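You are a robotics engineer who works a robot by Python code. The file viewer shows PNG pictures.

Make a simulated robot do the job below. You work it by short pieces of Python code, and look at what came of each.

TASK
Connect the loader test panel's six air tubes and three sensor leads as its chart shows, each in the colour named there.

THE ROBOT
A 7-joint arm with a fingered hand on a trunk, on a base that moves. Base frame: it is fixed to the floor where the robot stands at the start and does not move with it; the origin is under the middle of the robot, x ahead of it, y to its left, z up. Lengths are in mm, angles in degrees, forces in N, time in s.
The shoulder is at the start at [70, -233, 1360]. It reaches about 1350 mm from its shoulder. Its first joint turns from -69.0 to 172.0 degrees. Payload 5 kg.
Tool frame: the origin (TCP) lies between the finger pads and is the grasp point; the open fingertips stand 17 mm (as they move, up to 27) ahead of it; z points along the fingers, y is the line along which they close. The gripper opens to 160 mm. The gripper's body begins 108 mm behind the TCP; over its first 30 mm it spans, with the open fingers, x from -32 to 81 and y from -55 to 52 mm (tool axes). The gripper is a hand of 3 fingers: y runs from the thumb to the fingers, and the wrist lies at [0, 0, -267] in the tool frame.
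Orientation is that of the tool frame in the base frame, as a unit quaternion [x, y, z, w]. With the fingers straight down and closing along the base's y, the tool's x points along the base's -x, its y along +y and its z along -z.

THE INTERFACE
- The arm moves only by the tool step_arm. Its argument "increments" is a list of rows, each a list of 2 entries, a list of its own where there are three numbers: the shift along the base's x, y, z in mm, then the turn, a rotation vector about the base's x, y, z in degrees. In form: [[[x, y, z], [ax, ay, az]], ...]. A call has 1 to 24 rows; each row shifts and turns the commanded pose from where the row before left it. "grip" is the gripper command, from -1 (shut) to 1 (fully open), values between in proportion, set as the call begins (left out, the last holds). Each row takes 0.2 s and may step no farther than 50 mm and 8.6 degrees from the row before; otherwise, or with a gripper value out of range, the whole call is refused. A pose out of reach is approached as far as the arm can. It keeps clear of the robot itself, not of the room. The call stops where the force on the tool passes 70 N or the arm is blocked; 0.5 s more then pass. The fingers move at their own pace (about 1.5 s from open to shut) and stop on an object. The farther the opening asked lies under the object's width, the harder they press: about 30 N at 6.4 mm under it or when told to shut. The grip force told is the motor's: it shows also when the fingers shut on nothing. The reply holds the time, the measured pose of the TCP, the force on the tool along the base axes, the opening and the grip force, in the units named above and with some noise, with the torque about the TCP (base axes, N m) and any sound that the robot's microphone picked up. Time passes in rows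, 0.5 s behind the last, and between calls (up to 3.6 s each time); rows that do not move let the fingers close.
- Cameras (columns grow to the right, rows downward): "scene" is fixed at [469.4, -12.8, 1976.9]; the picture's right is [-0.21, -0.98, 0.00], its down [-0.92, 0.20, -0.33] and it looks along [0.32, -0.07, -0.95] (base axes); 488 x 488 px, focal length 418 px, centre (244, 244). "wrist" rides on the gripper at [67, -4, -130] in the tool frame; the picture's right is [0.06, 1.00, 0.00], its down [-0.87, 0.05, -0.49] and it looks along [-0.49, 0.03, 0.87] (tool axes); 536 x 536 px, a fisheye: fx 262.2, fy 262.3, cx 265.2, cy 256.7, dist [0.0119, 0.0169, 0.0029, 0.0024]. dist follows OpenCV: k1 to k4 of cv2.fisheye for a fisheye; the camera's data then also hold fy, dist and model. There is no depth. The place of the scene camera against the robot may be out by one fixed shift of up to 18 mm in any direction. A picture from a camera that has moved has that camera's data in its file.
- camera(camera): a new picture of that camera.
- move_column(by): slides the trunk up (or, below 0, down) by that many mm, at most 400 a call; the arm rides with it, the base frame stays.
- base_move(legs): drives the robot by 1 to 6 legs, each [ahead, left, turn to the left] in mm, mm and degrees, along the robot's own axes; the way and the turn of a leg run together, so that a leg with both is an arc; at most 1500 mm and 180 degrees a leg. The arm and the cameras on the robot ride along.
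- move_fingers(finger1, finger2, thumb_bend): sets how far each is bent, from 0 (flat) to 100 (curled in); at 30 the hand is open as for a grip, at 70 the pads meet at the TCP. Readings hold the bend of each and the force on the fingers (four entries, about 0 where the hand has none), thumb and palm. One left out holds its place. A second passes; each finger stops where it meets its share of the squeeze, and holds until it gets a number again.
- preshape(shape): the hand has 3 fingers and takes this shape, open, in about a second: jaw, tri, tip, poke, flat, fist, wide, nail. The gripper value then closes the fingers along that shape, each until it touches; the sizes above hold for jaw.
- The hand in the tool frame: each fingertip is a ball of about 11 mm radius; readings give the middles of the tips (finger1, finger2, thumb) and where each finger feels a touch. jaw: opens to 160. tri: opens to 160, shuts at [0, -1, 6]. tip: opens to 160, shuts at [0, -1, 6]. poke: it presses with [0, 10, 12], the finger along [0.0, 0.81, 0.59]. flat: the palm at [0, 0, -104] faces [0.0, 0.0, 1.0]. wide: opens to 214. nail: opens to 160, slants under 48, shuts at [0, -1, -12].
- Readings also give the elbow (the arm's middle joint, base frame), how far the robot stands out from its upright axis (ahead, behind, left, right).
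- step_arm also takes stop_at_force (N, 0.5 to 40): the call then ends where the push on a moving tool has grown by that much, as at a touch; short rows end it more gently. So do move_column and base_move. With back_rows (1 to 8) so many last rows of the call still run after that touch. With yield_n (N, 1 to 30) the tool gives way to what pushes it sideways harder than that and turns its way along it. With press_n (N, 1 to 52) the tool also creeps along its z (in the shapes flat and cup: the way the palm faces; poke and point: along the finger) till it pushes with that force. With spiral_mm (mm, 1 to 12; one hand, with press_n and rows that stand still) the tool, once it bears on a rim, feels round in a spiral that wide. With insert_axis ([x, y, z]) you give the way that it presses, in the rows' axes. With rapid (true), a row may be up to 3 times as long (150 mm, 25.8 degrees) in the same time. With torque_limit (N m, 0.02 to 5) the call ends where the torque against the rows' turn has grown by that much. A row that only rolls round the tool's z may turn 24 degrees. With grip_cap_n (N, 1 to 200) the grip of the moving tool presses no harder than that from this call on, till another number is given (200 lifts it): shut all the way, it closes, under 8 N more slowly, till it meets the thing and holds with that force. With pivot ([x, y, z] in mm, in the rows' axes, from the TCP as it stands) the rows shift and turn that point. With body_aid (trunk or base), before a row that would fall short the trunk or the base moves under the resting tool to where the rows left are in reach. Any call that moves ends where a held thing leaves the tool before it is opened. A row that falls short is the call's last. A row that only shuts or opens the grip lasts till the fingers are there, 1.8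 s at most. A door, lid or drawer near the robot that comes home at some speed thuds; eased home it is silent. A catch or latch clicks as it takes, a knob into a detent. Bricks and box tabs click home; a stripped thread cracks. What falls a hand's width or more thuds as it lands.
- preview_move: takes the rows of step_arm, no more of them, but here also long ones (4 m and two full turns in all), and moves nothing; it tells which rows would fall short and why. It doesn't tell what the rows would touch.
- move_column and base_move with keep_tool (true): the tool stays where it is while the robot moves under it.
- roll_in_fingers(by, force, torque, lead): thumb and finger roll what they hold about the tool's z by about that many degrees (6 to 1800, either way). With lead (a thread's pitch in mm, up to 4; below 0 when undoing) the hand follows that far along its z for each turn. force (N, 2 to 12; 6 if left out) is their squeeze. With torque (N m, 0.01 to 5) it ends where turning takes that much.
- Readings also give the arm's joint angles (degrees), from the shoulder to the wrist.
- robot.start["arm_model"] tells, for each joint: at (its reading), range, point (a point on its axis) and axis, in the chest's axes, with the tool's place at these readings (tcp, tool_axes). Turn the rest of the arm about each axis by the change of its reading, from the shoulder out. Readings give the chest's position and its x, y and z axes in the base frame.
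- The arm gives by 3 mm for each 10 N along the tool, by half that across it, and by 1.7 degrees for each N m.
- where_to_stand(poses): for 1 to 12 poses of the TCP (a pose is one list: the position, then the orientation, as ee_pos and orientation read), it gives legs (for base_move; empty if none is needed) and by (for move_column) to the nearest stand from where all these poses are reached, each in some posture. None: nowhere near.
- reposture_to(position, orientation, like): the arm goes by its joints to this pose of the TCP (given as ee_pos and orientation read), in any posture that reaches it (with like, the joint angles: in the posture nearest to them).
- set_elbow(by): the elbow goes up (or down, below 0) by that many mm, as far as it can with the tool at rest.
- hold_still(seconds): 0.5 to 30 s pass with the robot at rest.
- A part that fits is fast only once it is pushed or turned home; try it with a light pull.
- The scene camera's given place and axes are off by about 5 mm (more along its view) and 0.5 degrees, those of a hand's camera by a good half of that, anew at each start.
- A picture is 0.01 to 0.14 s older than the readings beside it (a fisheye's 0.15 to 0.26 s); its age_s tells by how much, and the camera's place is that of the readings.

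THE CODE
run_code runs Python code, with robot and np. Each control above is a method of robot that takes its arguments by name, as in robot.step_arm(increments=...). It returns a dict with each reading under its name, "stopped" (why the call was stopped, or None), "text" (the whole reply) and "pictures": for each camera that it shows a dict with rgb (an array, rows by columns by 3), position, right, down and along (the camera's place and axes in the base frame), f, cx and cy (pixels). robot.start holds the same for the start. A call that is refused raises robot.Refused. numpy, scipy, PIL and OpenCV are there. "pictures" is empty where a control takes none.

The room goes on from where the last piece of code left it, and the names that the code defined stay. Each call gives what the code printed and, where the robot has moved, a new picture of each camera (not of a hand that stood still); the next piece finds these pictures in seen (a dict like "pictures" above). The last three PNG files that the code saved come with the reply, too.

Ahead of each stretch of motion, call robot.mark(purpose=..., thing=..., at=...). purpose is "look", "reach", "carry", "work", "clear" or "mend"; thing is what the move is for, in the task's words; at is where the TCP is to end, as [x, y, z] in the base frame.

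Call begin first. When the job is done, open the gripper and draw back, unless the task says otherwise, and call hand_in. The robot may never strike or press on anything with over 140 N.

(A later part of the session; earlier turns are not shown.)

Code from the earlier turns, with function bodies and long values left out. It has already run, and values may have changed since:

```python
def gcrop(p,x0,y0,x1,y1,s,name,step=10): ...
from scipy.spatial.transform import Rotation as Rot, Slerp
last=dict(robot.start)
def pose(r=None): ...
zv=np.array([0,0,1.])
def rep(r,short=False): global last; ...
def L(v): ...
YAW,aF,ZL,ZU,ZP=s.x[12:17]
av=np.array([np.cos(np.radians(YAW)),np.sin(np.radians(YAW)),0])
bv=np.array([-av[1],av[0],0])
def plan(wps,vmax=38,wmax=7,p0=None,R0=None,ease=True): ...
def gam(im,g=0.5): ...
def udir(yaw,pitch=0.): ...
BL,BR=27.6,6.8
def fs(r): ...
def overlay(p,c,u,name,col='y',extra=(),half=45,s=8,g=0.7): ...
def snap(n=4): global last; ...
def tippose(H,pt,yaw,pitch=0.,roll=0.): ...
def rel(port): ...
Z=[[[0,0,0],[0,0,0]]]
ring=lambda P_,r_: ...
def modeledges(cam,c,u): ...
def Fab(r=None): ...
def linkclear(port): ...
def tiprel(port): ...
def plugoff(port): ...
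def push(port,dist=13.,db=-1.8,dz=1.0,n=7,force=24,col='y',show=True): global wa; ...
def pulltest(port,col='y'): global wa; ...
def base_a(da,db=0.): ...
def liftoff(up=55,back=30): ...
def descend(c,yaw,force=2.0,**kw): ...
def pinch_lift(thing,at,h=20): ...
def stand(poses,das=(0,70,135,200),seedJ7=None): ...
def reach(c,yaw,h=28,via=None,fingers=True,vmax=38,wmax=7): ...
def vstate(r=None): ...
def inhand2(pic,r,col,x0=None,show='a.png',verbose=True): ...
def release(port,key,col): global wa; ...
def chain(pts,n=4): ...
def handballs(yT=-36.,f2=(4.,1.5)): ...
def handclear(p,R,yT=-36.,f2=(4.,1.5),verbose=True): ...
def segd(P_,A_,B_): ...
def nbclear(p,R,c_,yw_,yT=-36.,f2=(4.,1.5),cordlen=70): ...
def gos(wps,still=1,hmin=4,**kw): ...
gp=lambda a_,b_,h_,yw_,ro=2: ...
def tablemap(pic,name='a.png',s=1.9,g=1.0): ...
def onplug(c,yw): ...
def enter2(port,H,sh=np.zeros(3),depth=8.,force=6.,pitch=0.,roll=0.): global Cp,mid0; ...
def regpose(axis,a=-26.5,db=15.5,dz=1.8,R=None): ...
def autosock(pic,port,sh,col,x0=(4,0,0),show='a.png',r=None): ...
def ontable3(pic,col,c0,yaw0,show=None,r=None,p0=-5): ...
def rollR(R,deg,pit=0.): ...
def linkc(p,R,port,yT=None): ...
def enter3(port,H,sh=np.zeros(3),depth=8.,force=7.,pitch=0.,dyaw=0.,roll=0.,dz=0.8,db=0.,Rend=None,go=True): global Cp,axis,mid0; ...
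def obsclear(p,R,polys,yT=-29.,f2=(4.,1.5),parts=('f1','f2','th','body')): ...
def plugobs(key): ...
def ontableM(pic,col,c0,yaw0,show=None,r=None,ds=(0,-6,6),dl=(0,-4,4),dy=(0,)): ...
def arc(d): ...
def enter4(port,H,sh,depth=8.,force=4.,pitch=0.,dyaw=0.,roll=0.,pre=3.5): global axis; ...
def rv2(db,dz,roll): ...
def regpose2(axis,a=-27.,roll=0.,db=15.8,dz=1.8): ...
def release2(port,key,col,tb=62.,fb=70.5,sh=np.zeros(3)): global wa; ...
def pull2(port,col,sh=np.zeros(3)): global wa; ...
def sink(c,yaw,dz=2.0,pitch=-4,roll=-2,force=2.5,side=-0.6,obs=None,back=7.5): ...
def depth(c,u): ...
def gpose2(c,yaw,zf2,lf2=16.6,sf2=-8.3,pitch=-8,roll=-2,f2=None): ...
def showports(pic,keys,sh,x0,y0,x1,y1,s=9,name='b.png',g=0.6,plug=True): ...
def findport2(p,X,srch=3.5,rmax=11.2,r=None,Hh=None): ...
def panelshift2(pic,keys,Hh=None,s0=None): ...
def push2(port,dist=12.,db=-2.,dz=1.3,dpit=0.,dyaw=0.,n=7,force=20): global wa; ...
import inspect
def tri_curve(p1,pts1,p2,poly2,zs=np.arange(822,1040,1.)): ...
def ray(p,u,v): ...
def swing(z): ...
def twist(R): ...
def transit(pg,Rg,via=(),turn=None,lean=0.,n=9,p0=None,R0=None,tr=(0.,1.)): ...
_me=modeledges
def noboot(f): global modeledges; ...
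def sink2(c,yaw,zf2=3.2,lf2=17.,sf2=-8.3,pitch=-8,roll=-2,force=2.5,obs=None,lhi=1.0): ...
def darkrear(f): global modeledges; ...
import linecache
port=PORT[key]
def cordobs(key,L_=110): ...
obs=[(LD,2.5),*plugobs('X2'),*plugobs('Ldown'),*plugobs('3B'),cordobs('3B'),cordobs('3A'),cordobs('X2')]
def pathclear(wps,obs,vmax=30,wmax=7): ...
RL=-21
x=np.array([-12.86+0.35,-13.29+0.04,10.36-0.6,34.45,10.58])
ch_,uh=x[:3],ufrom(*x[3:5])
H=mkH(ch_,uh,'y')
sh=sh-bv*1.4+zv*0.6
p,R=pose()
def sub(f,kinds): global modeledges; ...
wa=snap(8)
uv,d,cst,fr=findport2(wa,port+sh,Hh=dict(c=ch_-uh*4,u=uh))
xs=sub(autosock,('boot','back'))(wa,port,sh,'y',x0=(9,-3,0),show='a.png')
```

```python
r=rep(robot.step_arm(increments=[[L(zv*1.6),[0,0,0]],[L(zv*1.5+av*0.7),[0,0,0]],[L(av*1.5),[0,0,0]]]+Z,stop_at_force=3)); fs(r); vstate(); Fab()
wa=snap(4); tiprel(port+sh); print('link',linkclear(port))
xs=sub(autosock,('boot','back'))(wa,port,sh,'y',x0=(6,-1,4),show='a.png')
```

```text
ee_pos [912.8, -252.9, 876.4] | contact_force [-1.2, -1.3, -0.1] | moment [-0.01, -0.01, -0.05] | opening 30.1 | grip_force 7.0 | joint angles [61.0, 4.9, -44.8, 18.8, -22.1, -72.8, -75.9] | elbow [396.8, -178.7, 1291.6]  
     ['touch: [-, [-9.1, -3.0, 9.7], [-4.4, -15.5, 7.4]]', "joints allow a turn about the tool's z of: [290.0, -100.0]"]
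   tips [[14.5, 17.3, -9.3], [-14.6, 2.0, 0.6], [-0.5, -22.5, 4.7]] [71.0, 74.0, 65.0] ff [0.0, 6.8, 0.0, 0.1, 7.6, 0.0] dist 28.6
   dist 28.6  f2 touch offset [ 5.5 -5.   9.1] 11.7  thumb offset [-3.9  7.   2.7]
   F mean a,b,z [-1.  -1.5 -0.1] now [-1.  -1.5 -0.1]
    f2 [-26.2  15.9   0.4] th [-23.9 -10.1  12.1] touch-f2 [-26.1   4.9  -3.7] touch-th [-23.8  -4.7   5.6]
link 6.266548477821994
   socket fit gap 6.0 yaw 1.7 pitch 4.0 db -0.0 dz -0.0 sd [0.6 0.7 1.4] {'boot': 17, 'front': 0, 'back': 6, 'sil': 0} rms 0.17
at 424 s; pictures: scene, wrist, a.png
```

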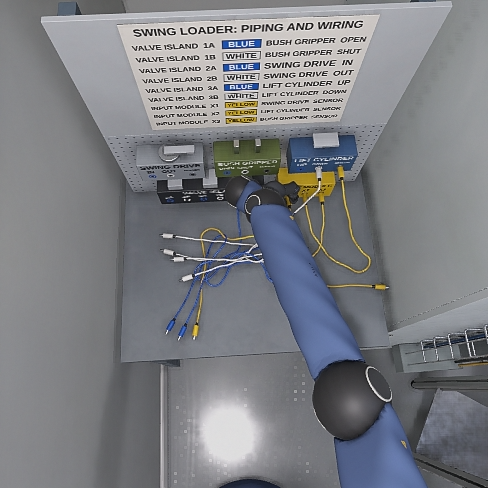

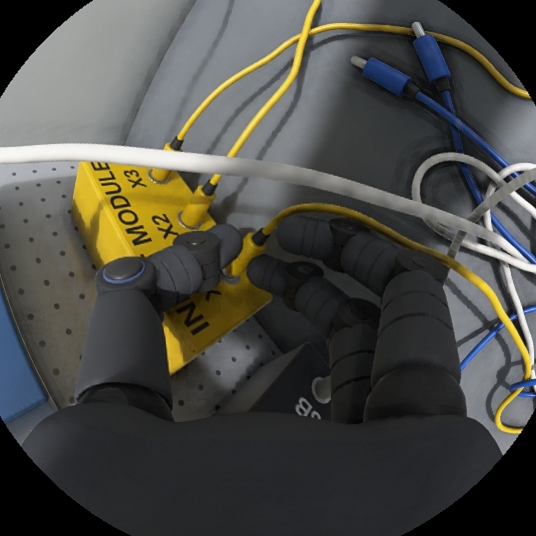

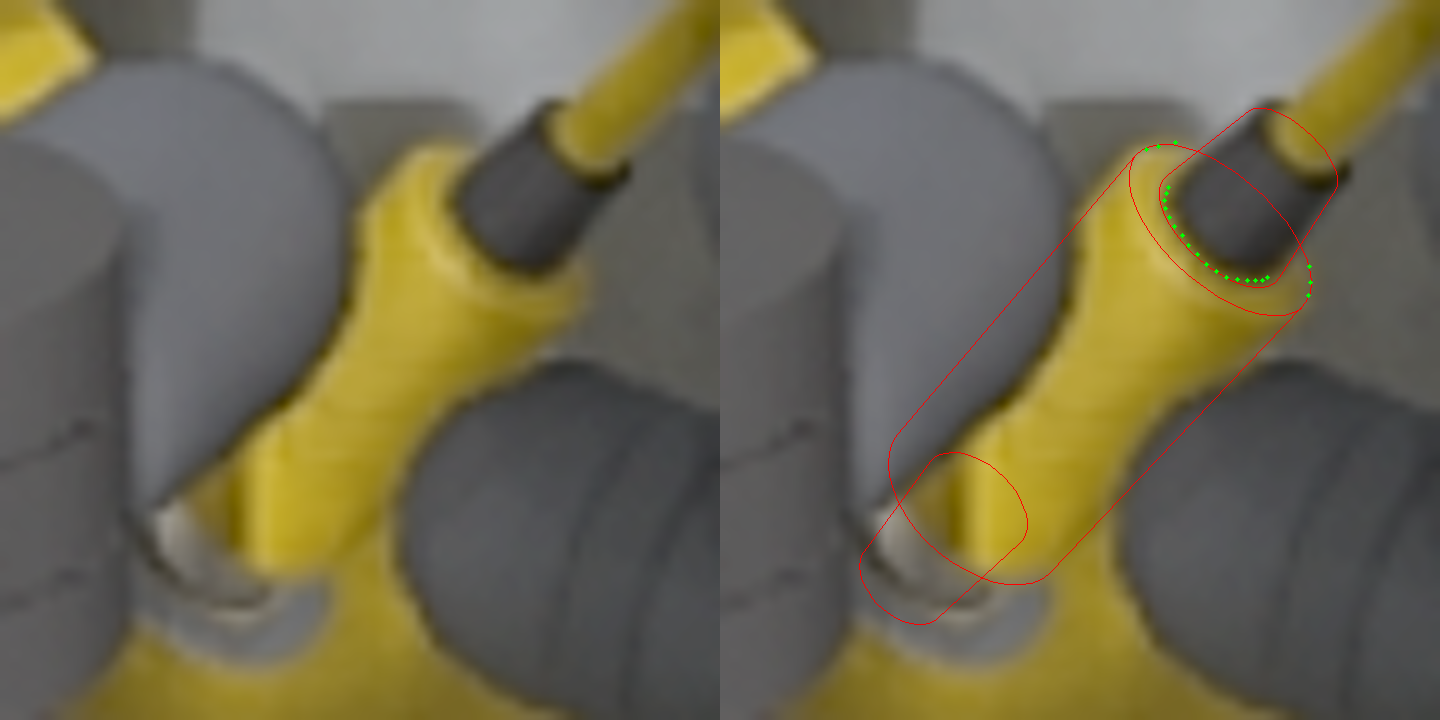

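```python
r=rep(robot.step_arm(increments=[[L(av*1.3+bv*0.2),[0,0,0]],[L(av*1.3+zv*0.3),[0,0,0]]]+Z,stop_at_force=3.5)); fs(r); vstate(); Fab()
wa=snap(4); tiprel(port+sh); print('link',linkclear(port))
xs=sub(autosock,('boot','back'))(wa,port,sh,'y',x0=(5,1,4),show='a.png')
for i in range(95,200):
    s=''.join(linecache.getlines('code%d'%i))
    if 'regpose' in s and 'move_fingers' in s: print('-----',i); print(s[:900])
```

```text
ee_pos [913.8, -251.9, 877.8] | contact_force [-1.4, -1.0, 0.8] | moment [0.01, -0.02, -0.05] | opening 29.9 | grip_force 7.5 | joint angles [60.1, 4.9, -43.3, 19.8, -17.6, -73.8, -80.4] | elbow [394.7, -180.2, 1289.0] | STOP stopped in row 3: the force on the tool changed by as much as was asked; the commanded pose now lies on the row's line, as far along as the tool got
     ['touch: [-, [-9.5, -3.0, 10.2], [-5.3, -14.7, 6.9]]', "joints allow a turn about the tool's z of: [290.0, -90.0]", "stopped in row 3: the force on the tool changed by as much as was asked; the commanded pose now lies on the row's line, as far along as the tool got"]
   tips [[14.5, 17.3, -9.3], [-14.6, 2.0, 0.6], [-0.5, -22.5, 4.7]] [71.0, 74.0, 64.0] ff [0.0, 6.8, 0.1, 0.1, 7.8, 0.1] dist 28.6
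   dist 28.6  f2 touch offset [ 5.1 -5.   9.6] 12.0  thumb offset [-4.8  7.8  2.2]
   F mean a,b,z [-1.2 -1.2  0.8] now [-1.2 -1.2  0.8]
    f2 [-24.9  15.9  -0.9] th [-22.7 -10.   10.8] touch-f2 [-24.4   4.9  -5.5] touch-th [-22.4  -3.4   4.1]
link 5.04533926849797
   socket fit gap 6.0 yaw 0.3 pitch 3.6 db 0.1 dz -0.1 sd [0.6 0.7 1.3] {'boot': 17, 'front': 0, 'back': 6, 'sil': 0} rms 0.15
at 425 s; pictures: scene, wrist, a.png
```

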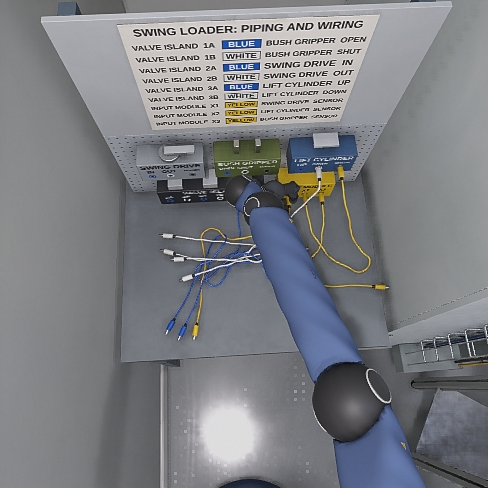

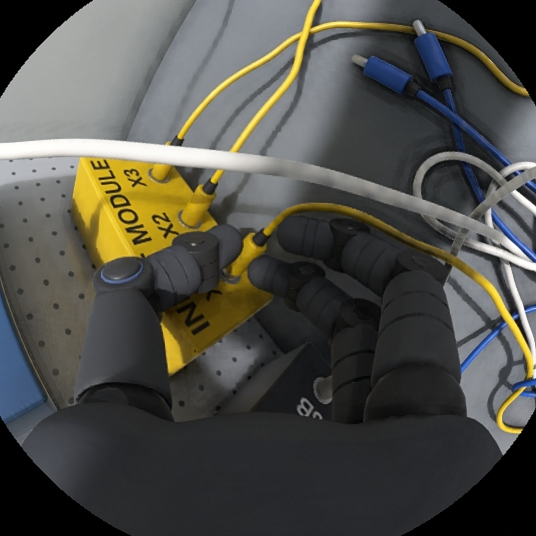

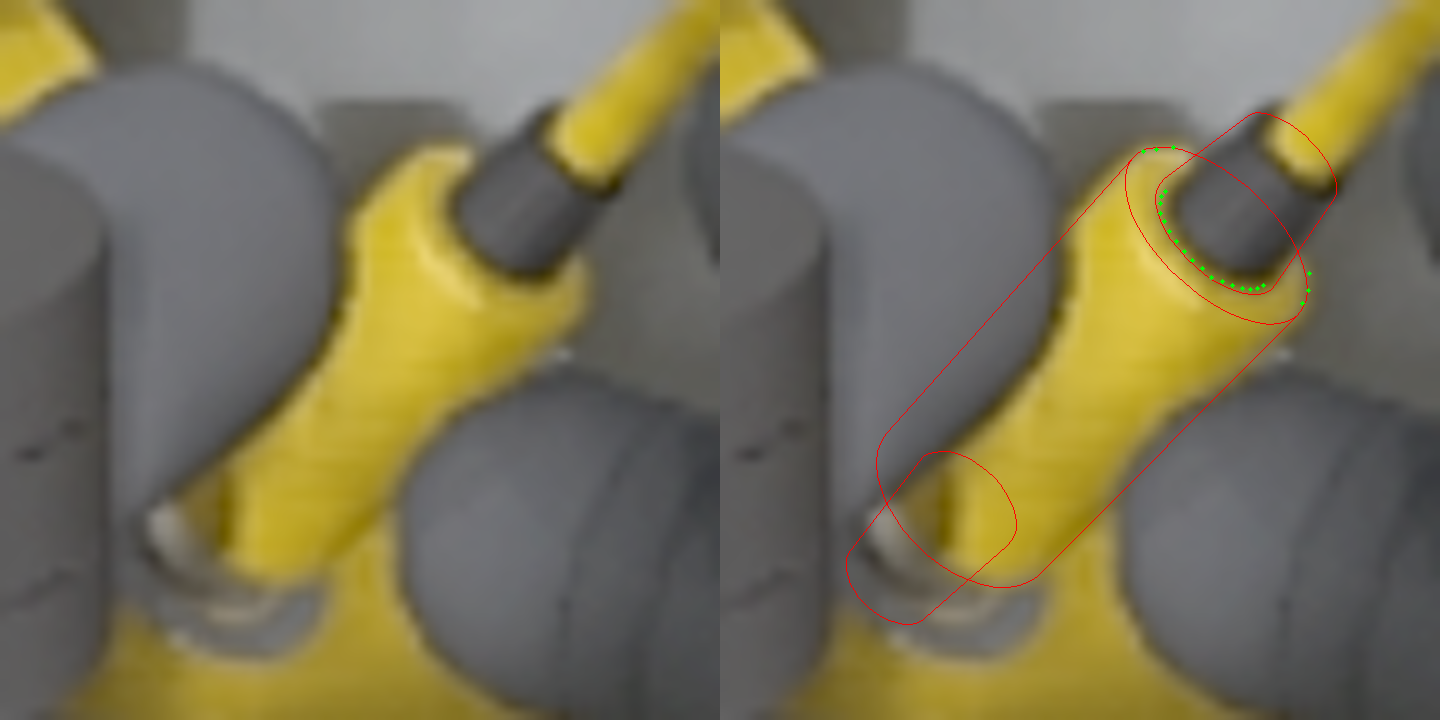

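```python
out=[]
for i in range(100,224):
    s=''.join(linecache.getlines('code%d'%i))
    if ('move_fingers' in s or 'push(' in s) and ('port' in s or 'axis' in s) and 'def ' not in s[:5]: out.append((i,s))
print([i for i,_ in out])
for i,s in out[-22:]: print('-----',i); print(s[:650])
```

```text
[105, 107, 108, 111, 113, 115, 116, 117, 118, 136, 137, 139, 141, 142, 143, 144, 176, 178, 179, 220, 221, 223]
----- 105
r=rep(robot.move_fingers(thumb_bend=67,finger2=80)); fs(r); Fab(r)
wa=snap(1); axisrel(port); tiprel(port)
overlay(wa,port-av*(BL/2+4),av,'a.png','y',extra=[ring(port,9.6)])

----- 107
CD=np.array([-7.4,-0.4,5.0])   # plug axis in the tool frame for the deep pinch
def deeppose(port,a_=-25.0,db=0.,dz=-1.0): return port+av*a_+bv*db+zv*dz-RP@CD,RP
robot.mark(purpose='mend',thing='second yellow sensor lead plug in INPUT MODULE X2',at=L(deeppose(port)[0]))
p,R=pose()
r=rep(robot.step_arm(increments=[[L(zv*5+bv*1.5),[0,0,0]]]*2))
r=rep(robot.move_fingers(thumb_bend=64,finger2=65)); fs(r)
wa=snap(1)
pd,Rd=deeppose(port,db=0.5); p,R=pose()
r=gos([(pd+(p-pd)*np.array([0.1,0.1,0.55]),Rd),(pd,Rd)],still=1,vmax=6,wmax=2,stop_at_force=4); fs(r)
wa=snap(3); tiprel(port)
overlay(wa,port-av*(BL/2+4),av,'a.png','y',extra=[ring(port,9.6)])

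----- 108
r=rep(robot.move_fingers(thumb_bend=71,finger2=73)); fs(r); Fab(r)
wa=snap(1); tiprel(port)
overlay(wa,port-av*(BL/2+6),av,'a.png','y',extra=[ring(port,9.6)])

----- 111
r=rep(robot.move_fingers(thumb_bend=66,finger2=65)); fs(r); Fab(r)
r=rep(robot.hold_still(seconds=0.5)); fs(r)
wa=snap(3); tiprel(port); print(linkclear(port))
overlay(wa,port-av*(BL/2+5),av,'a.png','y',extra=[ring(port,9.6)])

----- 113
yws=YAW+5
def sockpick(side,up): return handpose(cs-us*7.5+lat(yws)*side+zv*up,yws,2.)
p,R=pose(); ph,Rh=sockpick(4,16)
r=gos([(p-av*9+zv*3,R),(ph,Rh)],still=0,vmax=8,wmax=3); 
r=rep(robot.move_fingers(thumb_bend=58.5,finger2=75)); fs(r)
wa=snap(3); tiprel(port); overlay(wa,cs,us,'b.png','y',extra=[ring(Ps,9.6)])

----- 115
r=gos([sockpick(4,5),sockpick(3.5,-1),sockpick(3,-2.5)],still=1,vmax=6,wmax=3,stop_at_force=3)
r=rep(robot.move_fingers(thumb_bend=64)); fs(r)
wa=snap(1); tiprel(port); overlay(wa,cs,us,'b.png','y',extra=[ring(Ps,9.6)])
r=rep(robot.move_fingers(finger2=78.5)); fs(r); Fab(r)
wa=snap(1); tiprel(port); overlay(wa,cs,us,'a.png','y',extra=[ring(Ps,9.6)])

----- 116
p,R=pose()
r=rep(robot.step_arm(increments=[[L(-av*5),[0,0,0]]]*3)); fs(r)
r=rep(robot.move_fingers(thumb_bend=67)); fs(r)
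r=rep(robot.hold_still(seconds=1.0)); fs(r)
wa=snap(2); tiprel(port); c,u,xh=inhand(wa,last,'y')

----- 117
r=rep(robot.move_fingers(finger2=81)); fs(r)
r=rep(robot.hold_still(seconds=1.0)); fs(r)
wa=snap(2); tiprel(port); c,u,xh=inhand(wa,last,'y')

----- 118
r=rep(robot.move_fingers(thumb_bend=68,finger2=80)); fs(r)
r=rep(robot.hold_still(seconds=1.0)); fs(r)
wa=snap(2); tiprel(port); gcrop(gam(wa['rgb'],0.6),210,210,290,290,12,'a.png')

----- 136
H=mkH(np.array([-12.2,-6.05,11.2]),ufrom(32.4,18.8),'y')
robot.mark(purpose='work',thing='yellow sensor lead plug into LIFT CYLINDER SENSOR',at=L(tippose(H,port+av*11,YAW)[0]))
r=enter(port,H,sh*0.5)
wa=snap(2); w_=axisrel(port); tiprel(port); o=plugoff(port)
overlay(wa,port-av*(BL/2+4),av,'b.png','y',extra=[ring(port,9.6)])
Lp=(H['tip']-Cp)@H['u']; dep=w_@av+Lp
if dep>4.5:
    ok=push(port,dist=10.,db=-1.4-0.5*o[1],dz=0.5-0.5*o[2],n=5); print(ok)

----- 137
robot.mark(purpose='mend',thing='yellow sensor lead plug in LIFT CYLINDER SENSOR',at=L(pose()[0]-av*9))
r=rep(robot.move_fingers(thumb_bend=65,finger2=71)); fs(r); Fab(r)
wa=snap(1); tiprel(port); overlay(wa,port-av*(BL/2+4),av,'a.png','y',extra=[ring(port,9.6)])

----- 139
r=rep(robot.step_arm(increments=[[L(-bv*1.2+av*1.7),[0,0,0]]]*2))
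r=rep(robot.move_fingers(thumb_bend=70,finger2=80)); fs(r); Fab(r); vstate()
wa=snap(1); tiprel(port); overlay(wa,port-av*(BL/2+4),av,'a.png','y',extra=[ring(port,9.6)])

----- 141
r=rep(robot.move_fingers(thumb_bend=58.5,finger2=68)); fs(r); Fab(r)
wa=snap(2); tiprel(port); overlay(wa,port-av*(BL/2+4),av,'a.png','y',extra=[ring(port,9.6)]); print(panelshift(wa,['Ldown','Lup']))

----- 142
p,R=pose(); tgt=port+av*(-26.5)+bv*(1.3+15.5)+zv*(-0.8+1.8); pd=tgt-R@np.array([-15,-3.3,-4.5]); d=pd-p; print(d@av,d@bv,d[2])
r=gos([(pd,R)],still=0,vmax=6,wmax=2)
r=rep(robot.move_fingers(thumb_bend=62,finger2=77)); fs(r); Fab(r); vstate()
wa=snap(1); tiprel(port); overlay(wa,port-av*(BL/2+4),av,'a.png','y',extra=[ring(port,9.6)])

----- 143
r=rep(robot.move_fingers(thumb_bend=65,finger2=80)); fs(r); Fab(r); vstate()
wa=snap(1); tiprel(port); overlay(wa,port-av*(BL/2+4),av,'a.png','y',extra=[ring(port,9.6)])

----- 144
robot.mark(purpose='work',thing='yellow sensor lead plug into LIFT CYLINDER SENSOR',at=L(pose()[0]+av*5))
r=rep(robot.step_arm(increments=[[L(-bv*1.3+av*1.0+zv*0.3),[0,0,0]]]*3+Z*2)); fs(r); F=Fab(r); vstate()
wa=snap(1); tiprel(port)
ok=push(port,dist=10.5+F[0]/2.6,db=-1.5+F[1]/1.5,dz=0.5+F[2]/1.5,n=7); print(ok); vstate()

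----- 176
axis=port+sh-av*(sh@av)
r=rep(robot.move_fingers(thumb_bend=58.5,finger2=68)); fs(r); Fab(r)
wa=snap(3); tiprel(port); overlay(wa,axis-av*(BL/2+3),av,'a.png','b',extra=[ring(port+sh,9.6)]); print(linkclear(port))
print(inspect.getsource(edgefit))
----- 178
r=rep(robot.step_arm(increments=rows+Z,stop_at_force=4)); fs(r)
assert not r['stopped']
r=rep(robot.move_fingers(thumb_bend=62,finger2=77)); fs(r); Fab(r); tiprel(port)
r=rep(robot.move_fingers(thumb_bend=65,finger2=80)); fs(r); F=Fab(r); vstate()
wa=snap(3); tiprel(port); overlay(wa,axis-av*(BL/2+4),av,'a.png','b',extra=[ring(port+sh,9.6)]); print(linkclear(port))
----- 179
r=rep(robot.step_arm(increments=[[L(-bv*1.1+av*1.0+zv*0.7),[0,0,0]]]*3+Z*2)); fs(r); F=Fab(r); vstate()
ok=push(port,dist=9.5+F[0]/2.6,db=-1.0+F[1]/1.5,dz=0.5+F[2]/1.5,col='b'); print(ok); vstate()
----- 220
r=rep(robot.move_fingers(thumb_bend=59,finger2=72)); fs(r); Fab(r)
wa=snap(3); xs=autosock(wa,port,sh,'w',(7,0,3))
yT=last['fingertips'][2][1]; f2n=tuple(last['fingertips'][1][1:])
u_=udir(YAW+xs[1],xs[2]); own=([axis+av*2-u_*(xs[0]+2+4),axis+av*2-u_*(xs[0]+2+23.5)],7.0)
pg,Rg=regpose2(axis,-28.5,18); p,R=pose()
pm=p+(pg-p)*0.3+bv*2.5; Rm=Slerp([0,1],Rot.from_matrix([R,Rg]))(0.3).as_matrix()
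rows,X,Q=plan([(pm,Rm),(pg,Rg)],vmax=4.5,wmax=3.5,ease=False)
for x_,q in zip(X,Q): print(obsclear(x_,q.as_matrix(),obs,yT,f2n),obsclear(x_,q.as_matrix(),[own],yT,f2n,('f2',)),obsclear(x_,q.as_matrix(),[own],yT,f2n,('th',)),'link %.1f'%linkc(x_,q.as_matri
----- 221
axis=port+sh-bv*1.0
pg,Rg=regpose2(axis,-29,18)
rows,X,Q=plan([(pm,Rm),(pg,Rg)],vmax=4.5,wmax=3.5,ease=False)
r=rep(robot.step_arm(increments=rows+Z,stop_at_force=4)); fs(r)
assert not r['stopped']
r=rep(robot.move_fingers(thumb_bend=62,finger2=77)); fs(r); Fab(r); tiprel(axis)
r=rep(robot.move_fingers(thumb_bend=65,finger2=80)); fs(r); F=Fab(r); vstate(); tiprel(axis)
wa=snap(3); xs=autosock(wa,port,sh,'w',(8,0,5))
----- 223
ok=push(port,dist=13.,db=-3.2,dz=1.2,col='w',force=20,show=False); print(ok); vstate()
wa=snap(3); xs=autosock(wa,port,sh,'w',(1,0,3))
at 425 s; pictures: none, as the robot has not moved
```

```python
axis=port+sh-av*(sh@av)
robot.mark(purpose='work',thing='deeper grip on the yellow plug in X1',at=L(regpose2(axis,-28,RL)[0]))
p,R=pose(); print('now open',obsclear(p,R,obs,-32.,(7.5,3.5)),linkc(p,R,port,-32))
r=rep(robot.move_fingers(thumb_bend=60,finger2=72)); fs(r); Fab(r)
wa=snap(4); xs=sub(autosock,('boot','back'))(wa,port,sh,'y',x0=(6,-2,5),show='a.png'); tiprel(port+sh)
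yT=last['fingertips'][2][1]; f2n=tuple(last['fingertips'][1][1:])
u_=udir(YAW+xs[1],xs[2]); own=([axis+av*2-u_*(xs[0]+2+4),axis+av*2-u_*(xs[0]+2+23.5)],7.0)
for rl in (-21,-15,-10):
    pg,Rg=regpose2(axis,-28.5,rl); p,R=pose()
    print(rl,'move',np.array([(pg-p)@av,(pg-p)@bv,(pg-p)[2]]).round(1),Rot.from_matrix(Rg@R.T).as_rotvec(degrees=True).round(1),'open',obsclear(pg,Rg,obs+[own],yT,f2n),'link %.1f'%linkc(pg,Rg,port,yT),handclear(pg,Rg,yT,f2n,False))
    pe=pg+av*7+rv2(-7,4,rl); print('   end',obsclear(pe,Rg,obs,-20.3,(3.7,-2.6)),'link %.1f'%linkc(pe,Rg,port,-20.3),handclear(pe,Rg,-20.3,(3.7,-2.6),False))
```

```text
now open [14.3, 13.2, 18.4, 66.5, 70.4, 23.9, 18.5, 11.8, 55.8, 24.5] 1.8170813170236562
ee_pos [911.9, -251.8, 880.1] | contact_force [0.4, 0.5, -0.2] | moment [0.0, -0.03, 0.01] | opening 37.6 | grip_force 0.5 | joint angles [59.4, 5.7, -43.0, 22.2, -18.6, -74.9, -79.7] | elbow [391.4, -191.8, 1280.8]  
     ['mean force: [-0.37, 0.42, -0.18]']
   tips [[15.1, 15.8, -9.3], [-14.1, 6.1, 3.2], [0.1, -32.3, 5.5]] [72.0, 72.0, 61.0] ff [0.0, 0.1, 0.0, 0.0, 0.1, 0.1] dist 41.0
   F mean a,b,z [-0.4  0.4 -0.2] now [ 0.3  0.6 -0.2]
   socket fit gap 4.1 yaw 1.1 pitch 0.6 db -0.1 dz 0.0 sd [0.6 0.7 1.3] {'boot': 17, 'front': 0, 'back': 6, 'sil': 0} rms 0.14
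    f2 [-27.5  16.4  -2.8] th [-18.3 -17.8  18. ]
-21 move [ -5.6   0.  -13.7] [-1.  -5.3  2.9] open [4.9, 11.4, 15.1, 74.4, 77.2, 33.0, 26.9, 10.7, 54.1, 20.2, -0.7] link 12.8 7.3
   end [3.6, 13.8, 17.6, 70.4, 73.4, 30.2, 25.7, 18.9, 61.5, 22.7] link 9.7 4.4
-15 move [ -5.6   0.9 -13. ] [ 4.9 -6.3  2.6] open [4.8, 11.9, 15.5, 70.0, 72.2, 32.8, 26.7, 13.0, 58.7, 20.6, -0.7] link 12.8 7.3
   end [2.4, 14.4, 18.2, 64.3, 66.9, 31.4, 27.1, 21.7, 66.8, 23.2] link 9.7 4.4
-10 move [ -5.6   1.6 -12.4] [ 9.8 -7.2  2.4] open [3.6, 12.8, 16.5, 65.3, 67.4, 33.7, 27.8, 16.1, 61.5, 20.5, -0.7] link 12.8 7.0
   end [2.0, 15.4, 19.1, 58.5, 60.3, 33.4, 29.4, 25.1, 70.2, 23.2] link 9.7 4.2
at 427 s; pictures: scene, wrist, a.png
```

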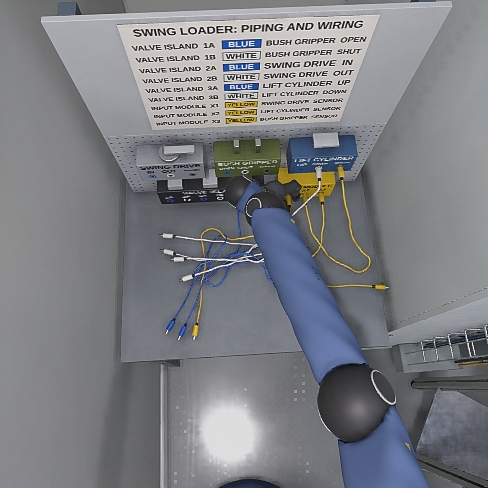

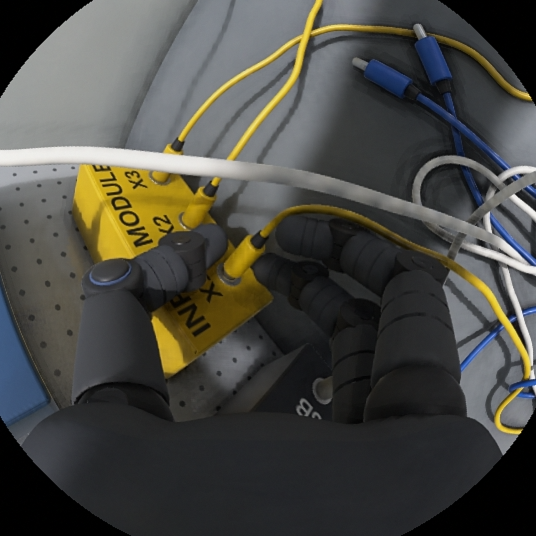

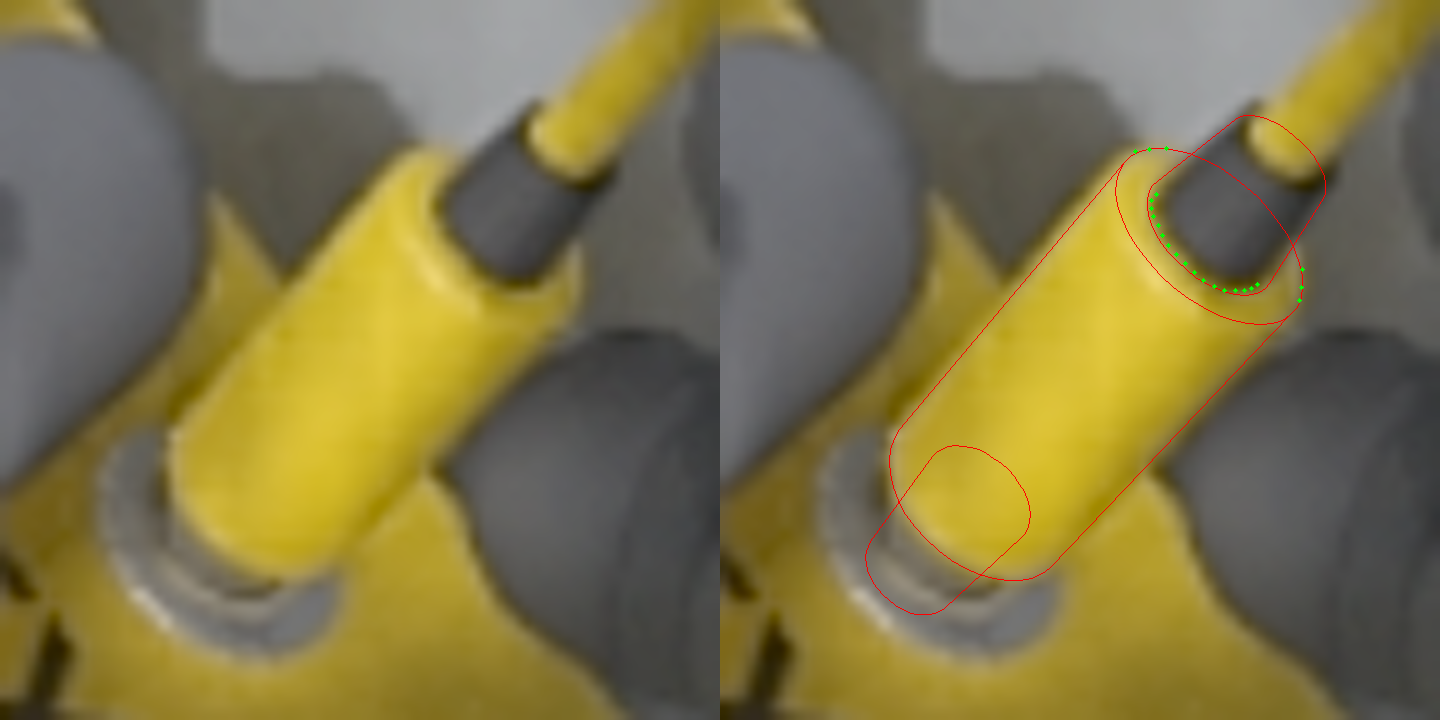

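```python
RL=-18
pg,Rg=regpose2(axis,-27.5,RL); p,R=pose()
pm=p+(pg-p)*0.4+bv*0.8; Rm=Slerp([0,1],Rot.from_matrix([R,Rg]))(0.5).as_matrix()
rows,X,Q=plan([(pm,Rm),(pg,Rg)],vmax=3.5,wmax=2.5,ease=False)
for x_,q in zip(X,Q): print([obsclear(x_,q.as_matrix(),[own],yT,f2n,(k,))[0] for k in ('f1','f2','th')],'link %.1f'%linkc(x_,q.as_matrix(),port))
```

```text
[16.9, 0.6, 7.2] link 2.2
[17.5, 2.0, 4.9] link 4.3
[18.2, 3.2, 3.0] link 6.5
[19.0, 4.2, 1.5] link 8.2
[20.0, 5.4, 0.2] link 10.0
[21.4, 6.8, -0.7] link 11.8
at 427 s; pictures: none, as the robot has not moved
```

```python
pg,Rg=regpose2(axis-bv*1.0,-27.5,RL); pm=p+(pg-p)*0.4+bv*0.4
rows,X,Q=plan([(pm,Rm),(pg,Rg)],vmax=3.5,wmax=2.5,ease=False)
r=rep(robot.step_arm(increments=rows+Z,stop_at_force=4)); fs(r); tiprel(axis)
assert not r['stopped']
r=rep(robot.move_fingers(thumb_bend=62,finger2=77)); fs(r); Fab(r); tiprel(axis)
r=rep(robot.move_fingers(thumb_bend=65,finger2=80)); fs(r); F=Fab(r); vstate(); tiprel(axis)
wa=snap(3); xs=sub(autosock,('boot','back'))(wa,port,sh,'y',x0=(4,0,2),show='a.png'); tiprel(axis); print(linkclear(port))
```

```text
ee_pos [904.4, -252.7, 866.0] | contact_force [2.5, 1.5, 1.2] | moment [-0.04, 0.01, -0.03] | opening 36.5 | grip_force 0.1 | joint angles [53.7, 11.3, -44.2, 36.4, -22.5, -74.4, -72.7] | elbow [355.6, -245.7, 1232.6]  
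     ["joints allow a turn about the tool's z of: [330.0, -140.0]"]
   tips [[16.1, 15.0, -10.7], [-14.1, 6.1, 3.2], [0.1, -32.3, 5.5]] [72.0, 72.0, 61.0] ff [0.0, 0.0, 0.1, 0.0, 0.1, 0.1] dist 41.0
    f2 [-33.3  15.3 -13.8] th [-24.6 -19.5   6.1]
ee_pos [906.1, -251.3, 865.5] | contact_force [-4.3, 0.1, -0.9] | moment [0.01, -0.01, -0.1] | opening 33.8 | grip_force 10.3 | joint angles [54.1, 10.9, -44.3, 35.1, -22.2, -73.9, -72.9] | elbow [360.5, -242.3, 1236.6]  
     ['mean force: [0.06, -0.09, 0.26]', 'touch: [-, [-8.6, -7.8, 4.8], [-5.3, -20.6, 3.2]]']
   tips [[16.1, 15.0, -10.7], [-14.9, -2.3, -3.8], [0.7, -28.0, 4.8]] [72.0, 76.0, 62.0] ff [0.0, 10.3, 0.1, 0.0, 10.1, 0.0] dist 31.3
   F mean a,b,z [ 0.1 -0.1  0.3] now [-4.3 -0.5 -0.9]
    f2 [-29.1  15.1  -3.9] th [-26.  -15.1   3.8] touch-f2 [-28.7   3.8  -7.8] touch-th [-25.4  -5.9   0.8]
ee_pos [908.3, -255.2, 868.0] | contact_force [0.3, -4.7, 4.2] | moment [0.0, -0.12, -0.19] | opening 30.3 | grip_force 24.4 | joint angles [54.2, 11.0, -44.5, 35.2, -22.1, -73.7, -72.8] | elbow [361.0, -239.8, 1238.8]  
     ['mean force: [-2.11, -2.47, 2.02]', 'touch: [-, [-8.5, -3.8, 4.9], [-5.0, -15.9, 4.4]]']
   tips [[15.0, 17.6, -8.7], [-15.6, 2.7, -2.5], [0.6, -23.3, 5.6]] [71.0, 75.0, 66.0] ff [0.0, 21.5, 0.0, 0.0, 26.9, 0.0] dist 31.7
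   F mean a,b,z [-1.7 -2.8  2. ] now [ 1.  -4.6  4.2]
   dist 31.7  f2 touch offset [ 7.1 -6.5  7.4] 12.1  thumb offset [-5.6  7.4 -1.2]
    f2 [-27.9  14.6  -5.2] th [-25.4 -15.9   3. ] touch-f2 [-28.1   2.7  -7.5] touch-th [-25.   -7.1  -0.3]
   socket fit gap 5.3 yaw 0.0 pitch -0.0 db 0.0 dz -0.0 sd [13.8 15.  15. ] {'boot': 0, 'front': 0, 'back': 1, 'sil': 0} rms 0.00
    f2 [-29.3  16.5  -7.5] th [-26.8 -14.    0.8] touch-f2 [-29.4   4.5  -9.8] touch-th [-26.3  -5.3  -2.5]
14.92800202177211
at 432 s; pictures: scene, wrist, a.png
```

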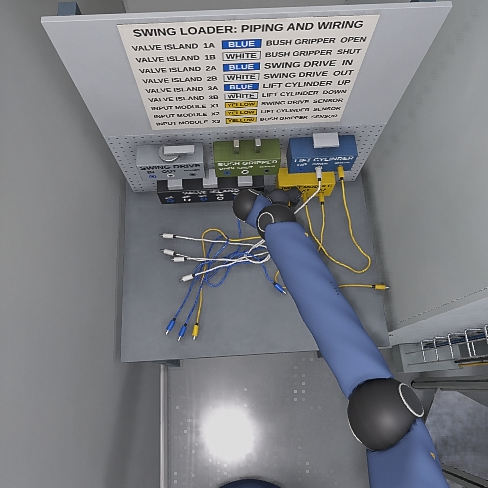

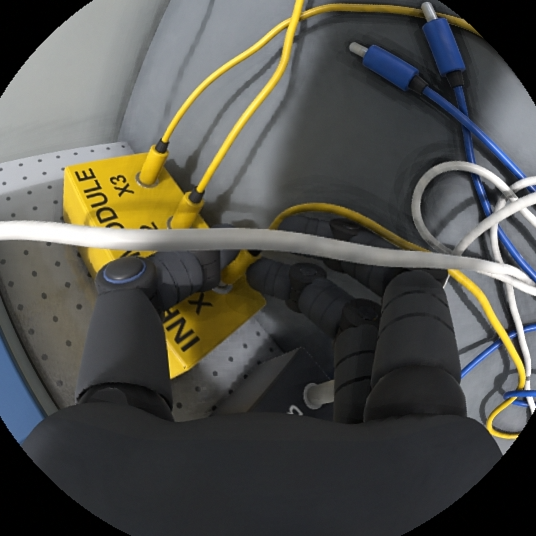

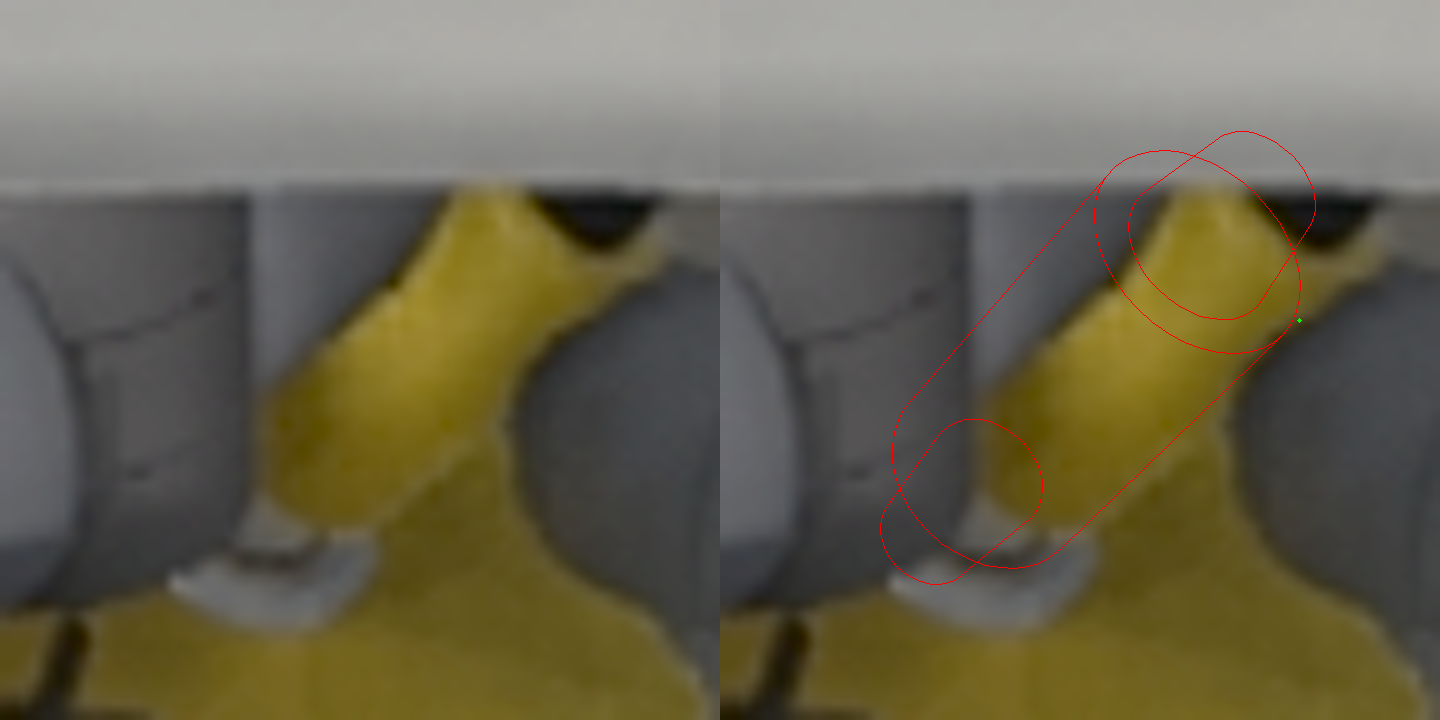

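```python
robot.mark(purpose='work',thing='yellow plug into X1',at=L(pose()[0]+av*8+zv*5))
r=rep(robot.step_arm(increments=[[L(-bv*0.8+av*0.9+zv*1.9),[0,0,0]]]*3+Z*2)); fs(r); F=Fab(r); vstate(); tiprel(axis)
wa=snap(2); tiprel(axis); print(linkclear(port)); overlay(wa,port+sh-av*(BL/2+4),av,'a.png','y',extra=[ring(port+sh,9.6)],half=40,s=9,g=0.55)
```

```text
ee_pos [909.0, -255.1, 869.2] | contact_force [-5.1, -0.8, -1.4] | moment [0.04, 0.03, -0.14] | opening 28.4 | grip_force 23.5 | joint angles [54.5, 11.0, -44.2, 35.0, -22.5, -73.8, -73.0] | elbow [359.3, -241.2, 1240.3]  
     ['mean force: [-5.38, -1.78, -1.08]', 'touch: [-, [-10.3, -1.9, 2.6], [-5.1, -13.6, 5.4]]', "joints allow a turn about the tool's z of: [320.0, -130.0]"]
   tips [[13.6, 17.5, -8.5], [-14.9, 3.3, -1.4], [1.0, -20.6, 5.3]] [71.0, 74.0, 66.0] ff [0.0, 23.4, 0.0, 0.0, 22.9, 0.0] dist 29.5
   F mean a,b,z [-5.1 -2.5 -1.1] now [-4.9 -1.5 -1.4]
   dist 29.5  f2 touch offset [ 4.6 -5.2  4. ] 8.0  thumb offset [-6.1  7.   0.1]
    f2 [-27.8  14.3  -5.3] th [-26.4 -13.9   3. ] touch-f2 [-27.6   6.3  -5.5] touch-th [-25.   -5.8  -1.2]
    f2 [-27.7  13.8  -5.1] th [-26.3 -14.5   3.1] touch-f2 [-27.6   5.8  -5.3] touch-th [-24.9  -6.3  -1. ]
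13.299822839513629
at 433 s; pictures: scene, wrist, a.png
```

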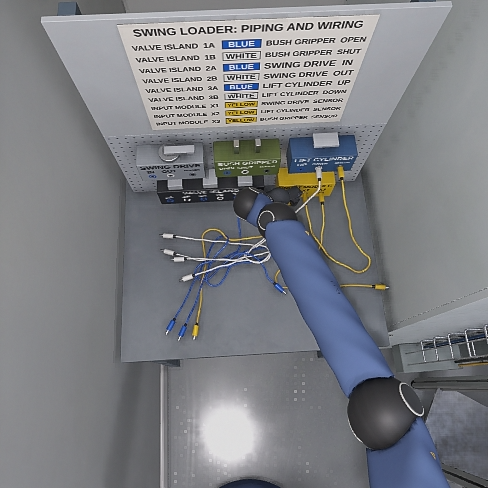

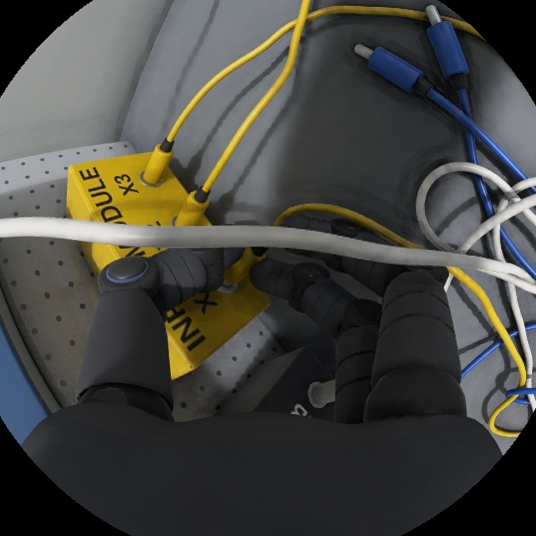

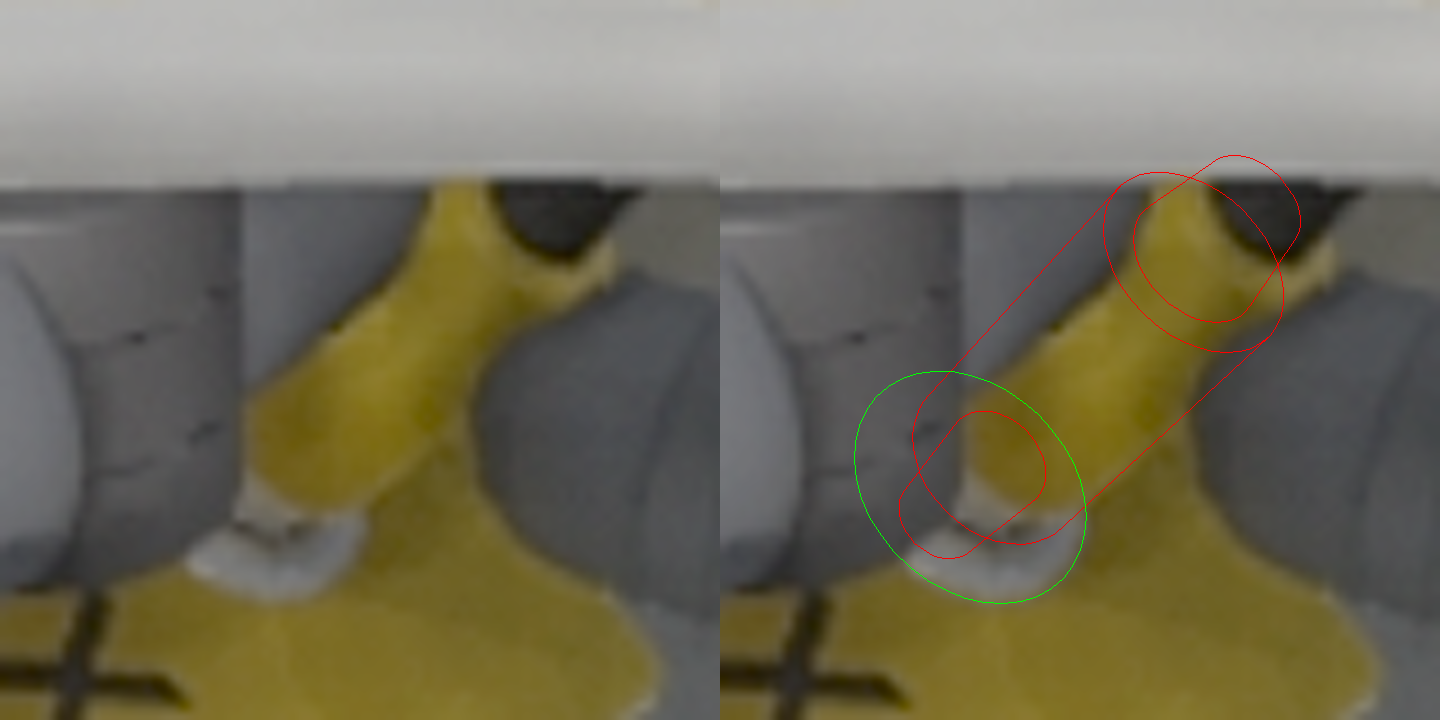

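```python
r=rep(robot.step_arm(increments=[[L(-bv*0.4-av*0.3+zv*1.3),[0,0,0]]]*3+Z*2)); fs(r); F=Fab(r); vstate(); tiprel(axis)
wa=snap(2); tiprel(axis); print(linkclear(port)); overlay(wa,port+sh-av*(BL/2+4),av,'a.png','y',extra=[ring(port+sh,9.6)],half=40,s=9,g=0.55)
```

```text
ee_pos [908.8, -255.7, 873.0] | contact_force [-1.0, -0.5, -3.2] | moment [0.03, 0.13, -0.08] | opening 28.6 | grip_force 21.9 | joint angles [54.3, 11.3, -43.7, 36.0, -23.1, -74.4, -73.0] | elbow [359.8, -244.1, 1239.1]  
     ['mean force: [-1.03, -1.14, -3.44]', 'touch: [-, [-9.6, -0.7, 2.3], [-5.1, -13.5, 4.7]]', "joints allow a turn about the tool's z of: [330.0, -130.0]"]
   tips [[13.6, 17.5, -8.5], [-14.9, 3.3, -1.4], [0.4, -20.5, 4.9]] [71.0, 74.0, 66.0] ff [0.0, 24.0, 0.0, 0.0, 19.7, 0.1] dist 29.0
   F mean a,b,z [-0.9 -1.3 -3.4] now [-0.9 -0.6 -3.2]
   dist 29.0  f2 touch offset [ 5.3 -4.   3.7] 7.6  thumb offset [-5.5  7.  -0.2]
    f2 [-27.9  13.7  -1.5] th [-26.2 -13.9   7. ] touch-f2 [-29.    6.2  -2.2] touch-th [-25.4  -6.    3.1]
    f2 [-28.4  13.8  -2. ] th [-26.5 -13.8   6.5] touch-f2 [-29.4   6.3  -2.7] touch-th [-25.8  -5.9   2.6]
13.793225793235104
at 434 s; pictures: scene, wrist, a.png
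```

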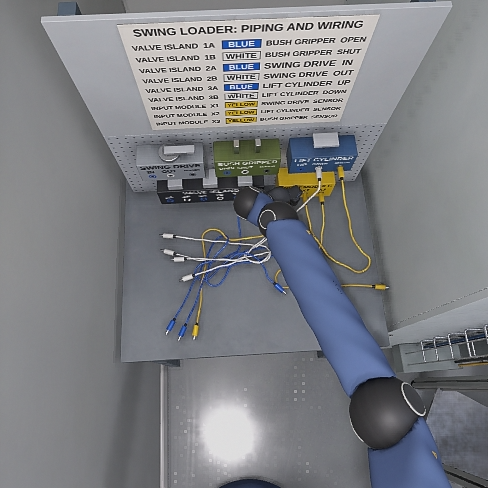

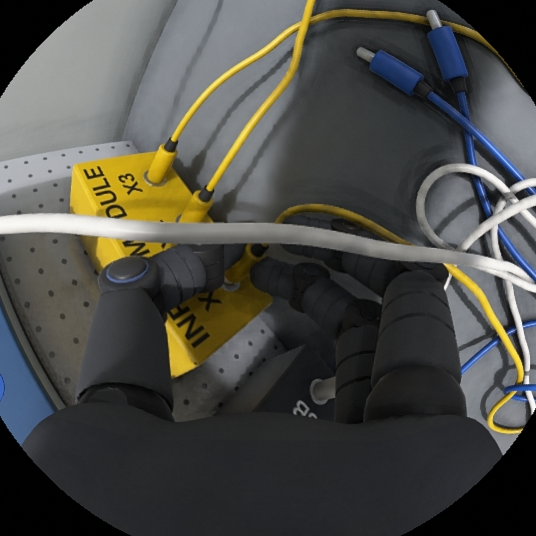

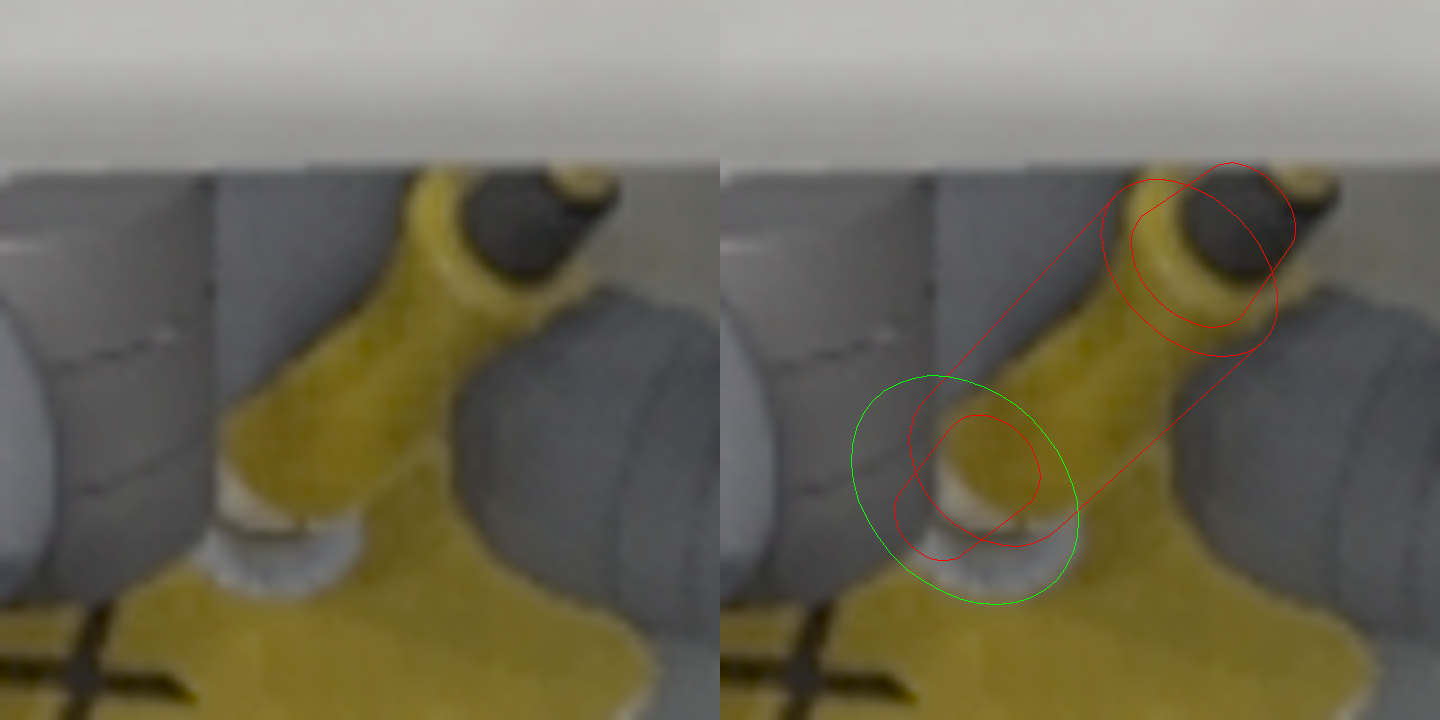

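```python
ok=push2(port+sh,13.5,-2.4,0.0,dpit=0,force=20); print(ok)
overlay(wa,port+sh-av*(BL/2),av,'a.png','y',extra=[ring(port+sh,9.6)],half=40,s=9,g=0.55)
```

```text
ee_pos [916.9, -258.7, 874.1] | contact_force [-6.7, -0.5, 0.2] | moment [0.0, 0.01, -0.09] | opening 26.8 | grip_force 23.9 | joint angles [55.9, 10.2, -44.5, 31.9, -22.3, -72.5, -73.9] | elbow [370.0, -234.9, 1246.7] | STOP stopped in row 8: the force on the tool changed by as much as was asked; the commanded pose now lies on the row's line, as far along as the tool got
     ['touch: [-, [-11.3, 0.3, 1.9], [-4.8, -10.9, 4.6]]', "joints allow a turn about the tool's z of: [320.0, -120.0]", 'heard: snap', "stopped in row 8: the force on the tool changed by as much as was asked; the commanded pose now lies on the row's line, as far along as the tool got"]
   tips [[13.6, 17.5, -8.5], [-15.4, 5.6, -2.5], [0.3, -17.9, 5.3]] [71.0, 74.0, 67.0] ff [0.0, 25.2, 0.0, 0.1, 23.6, 0.0] dist 29.3
   F mean a,b,z [-6.6 -1.5  0.2] now [-6.6 -1.5  0.2]
   dist 29.3  f2 touch offset [ 4.1 -5.3  4.4] 8.0  thumb offset [-5.1  7.  -0.7]
    f2 [-22.1  13.6  -0.7] th [-20.3 -14.7   6.5] touch-f2 [-21.3   5.7  -1.2] touch-th [-20.   -6.8   3. ]
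   link 7.0
True
at 436 s; pictures: scene, wrist, a.png
```

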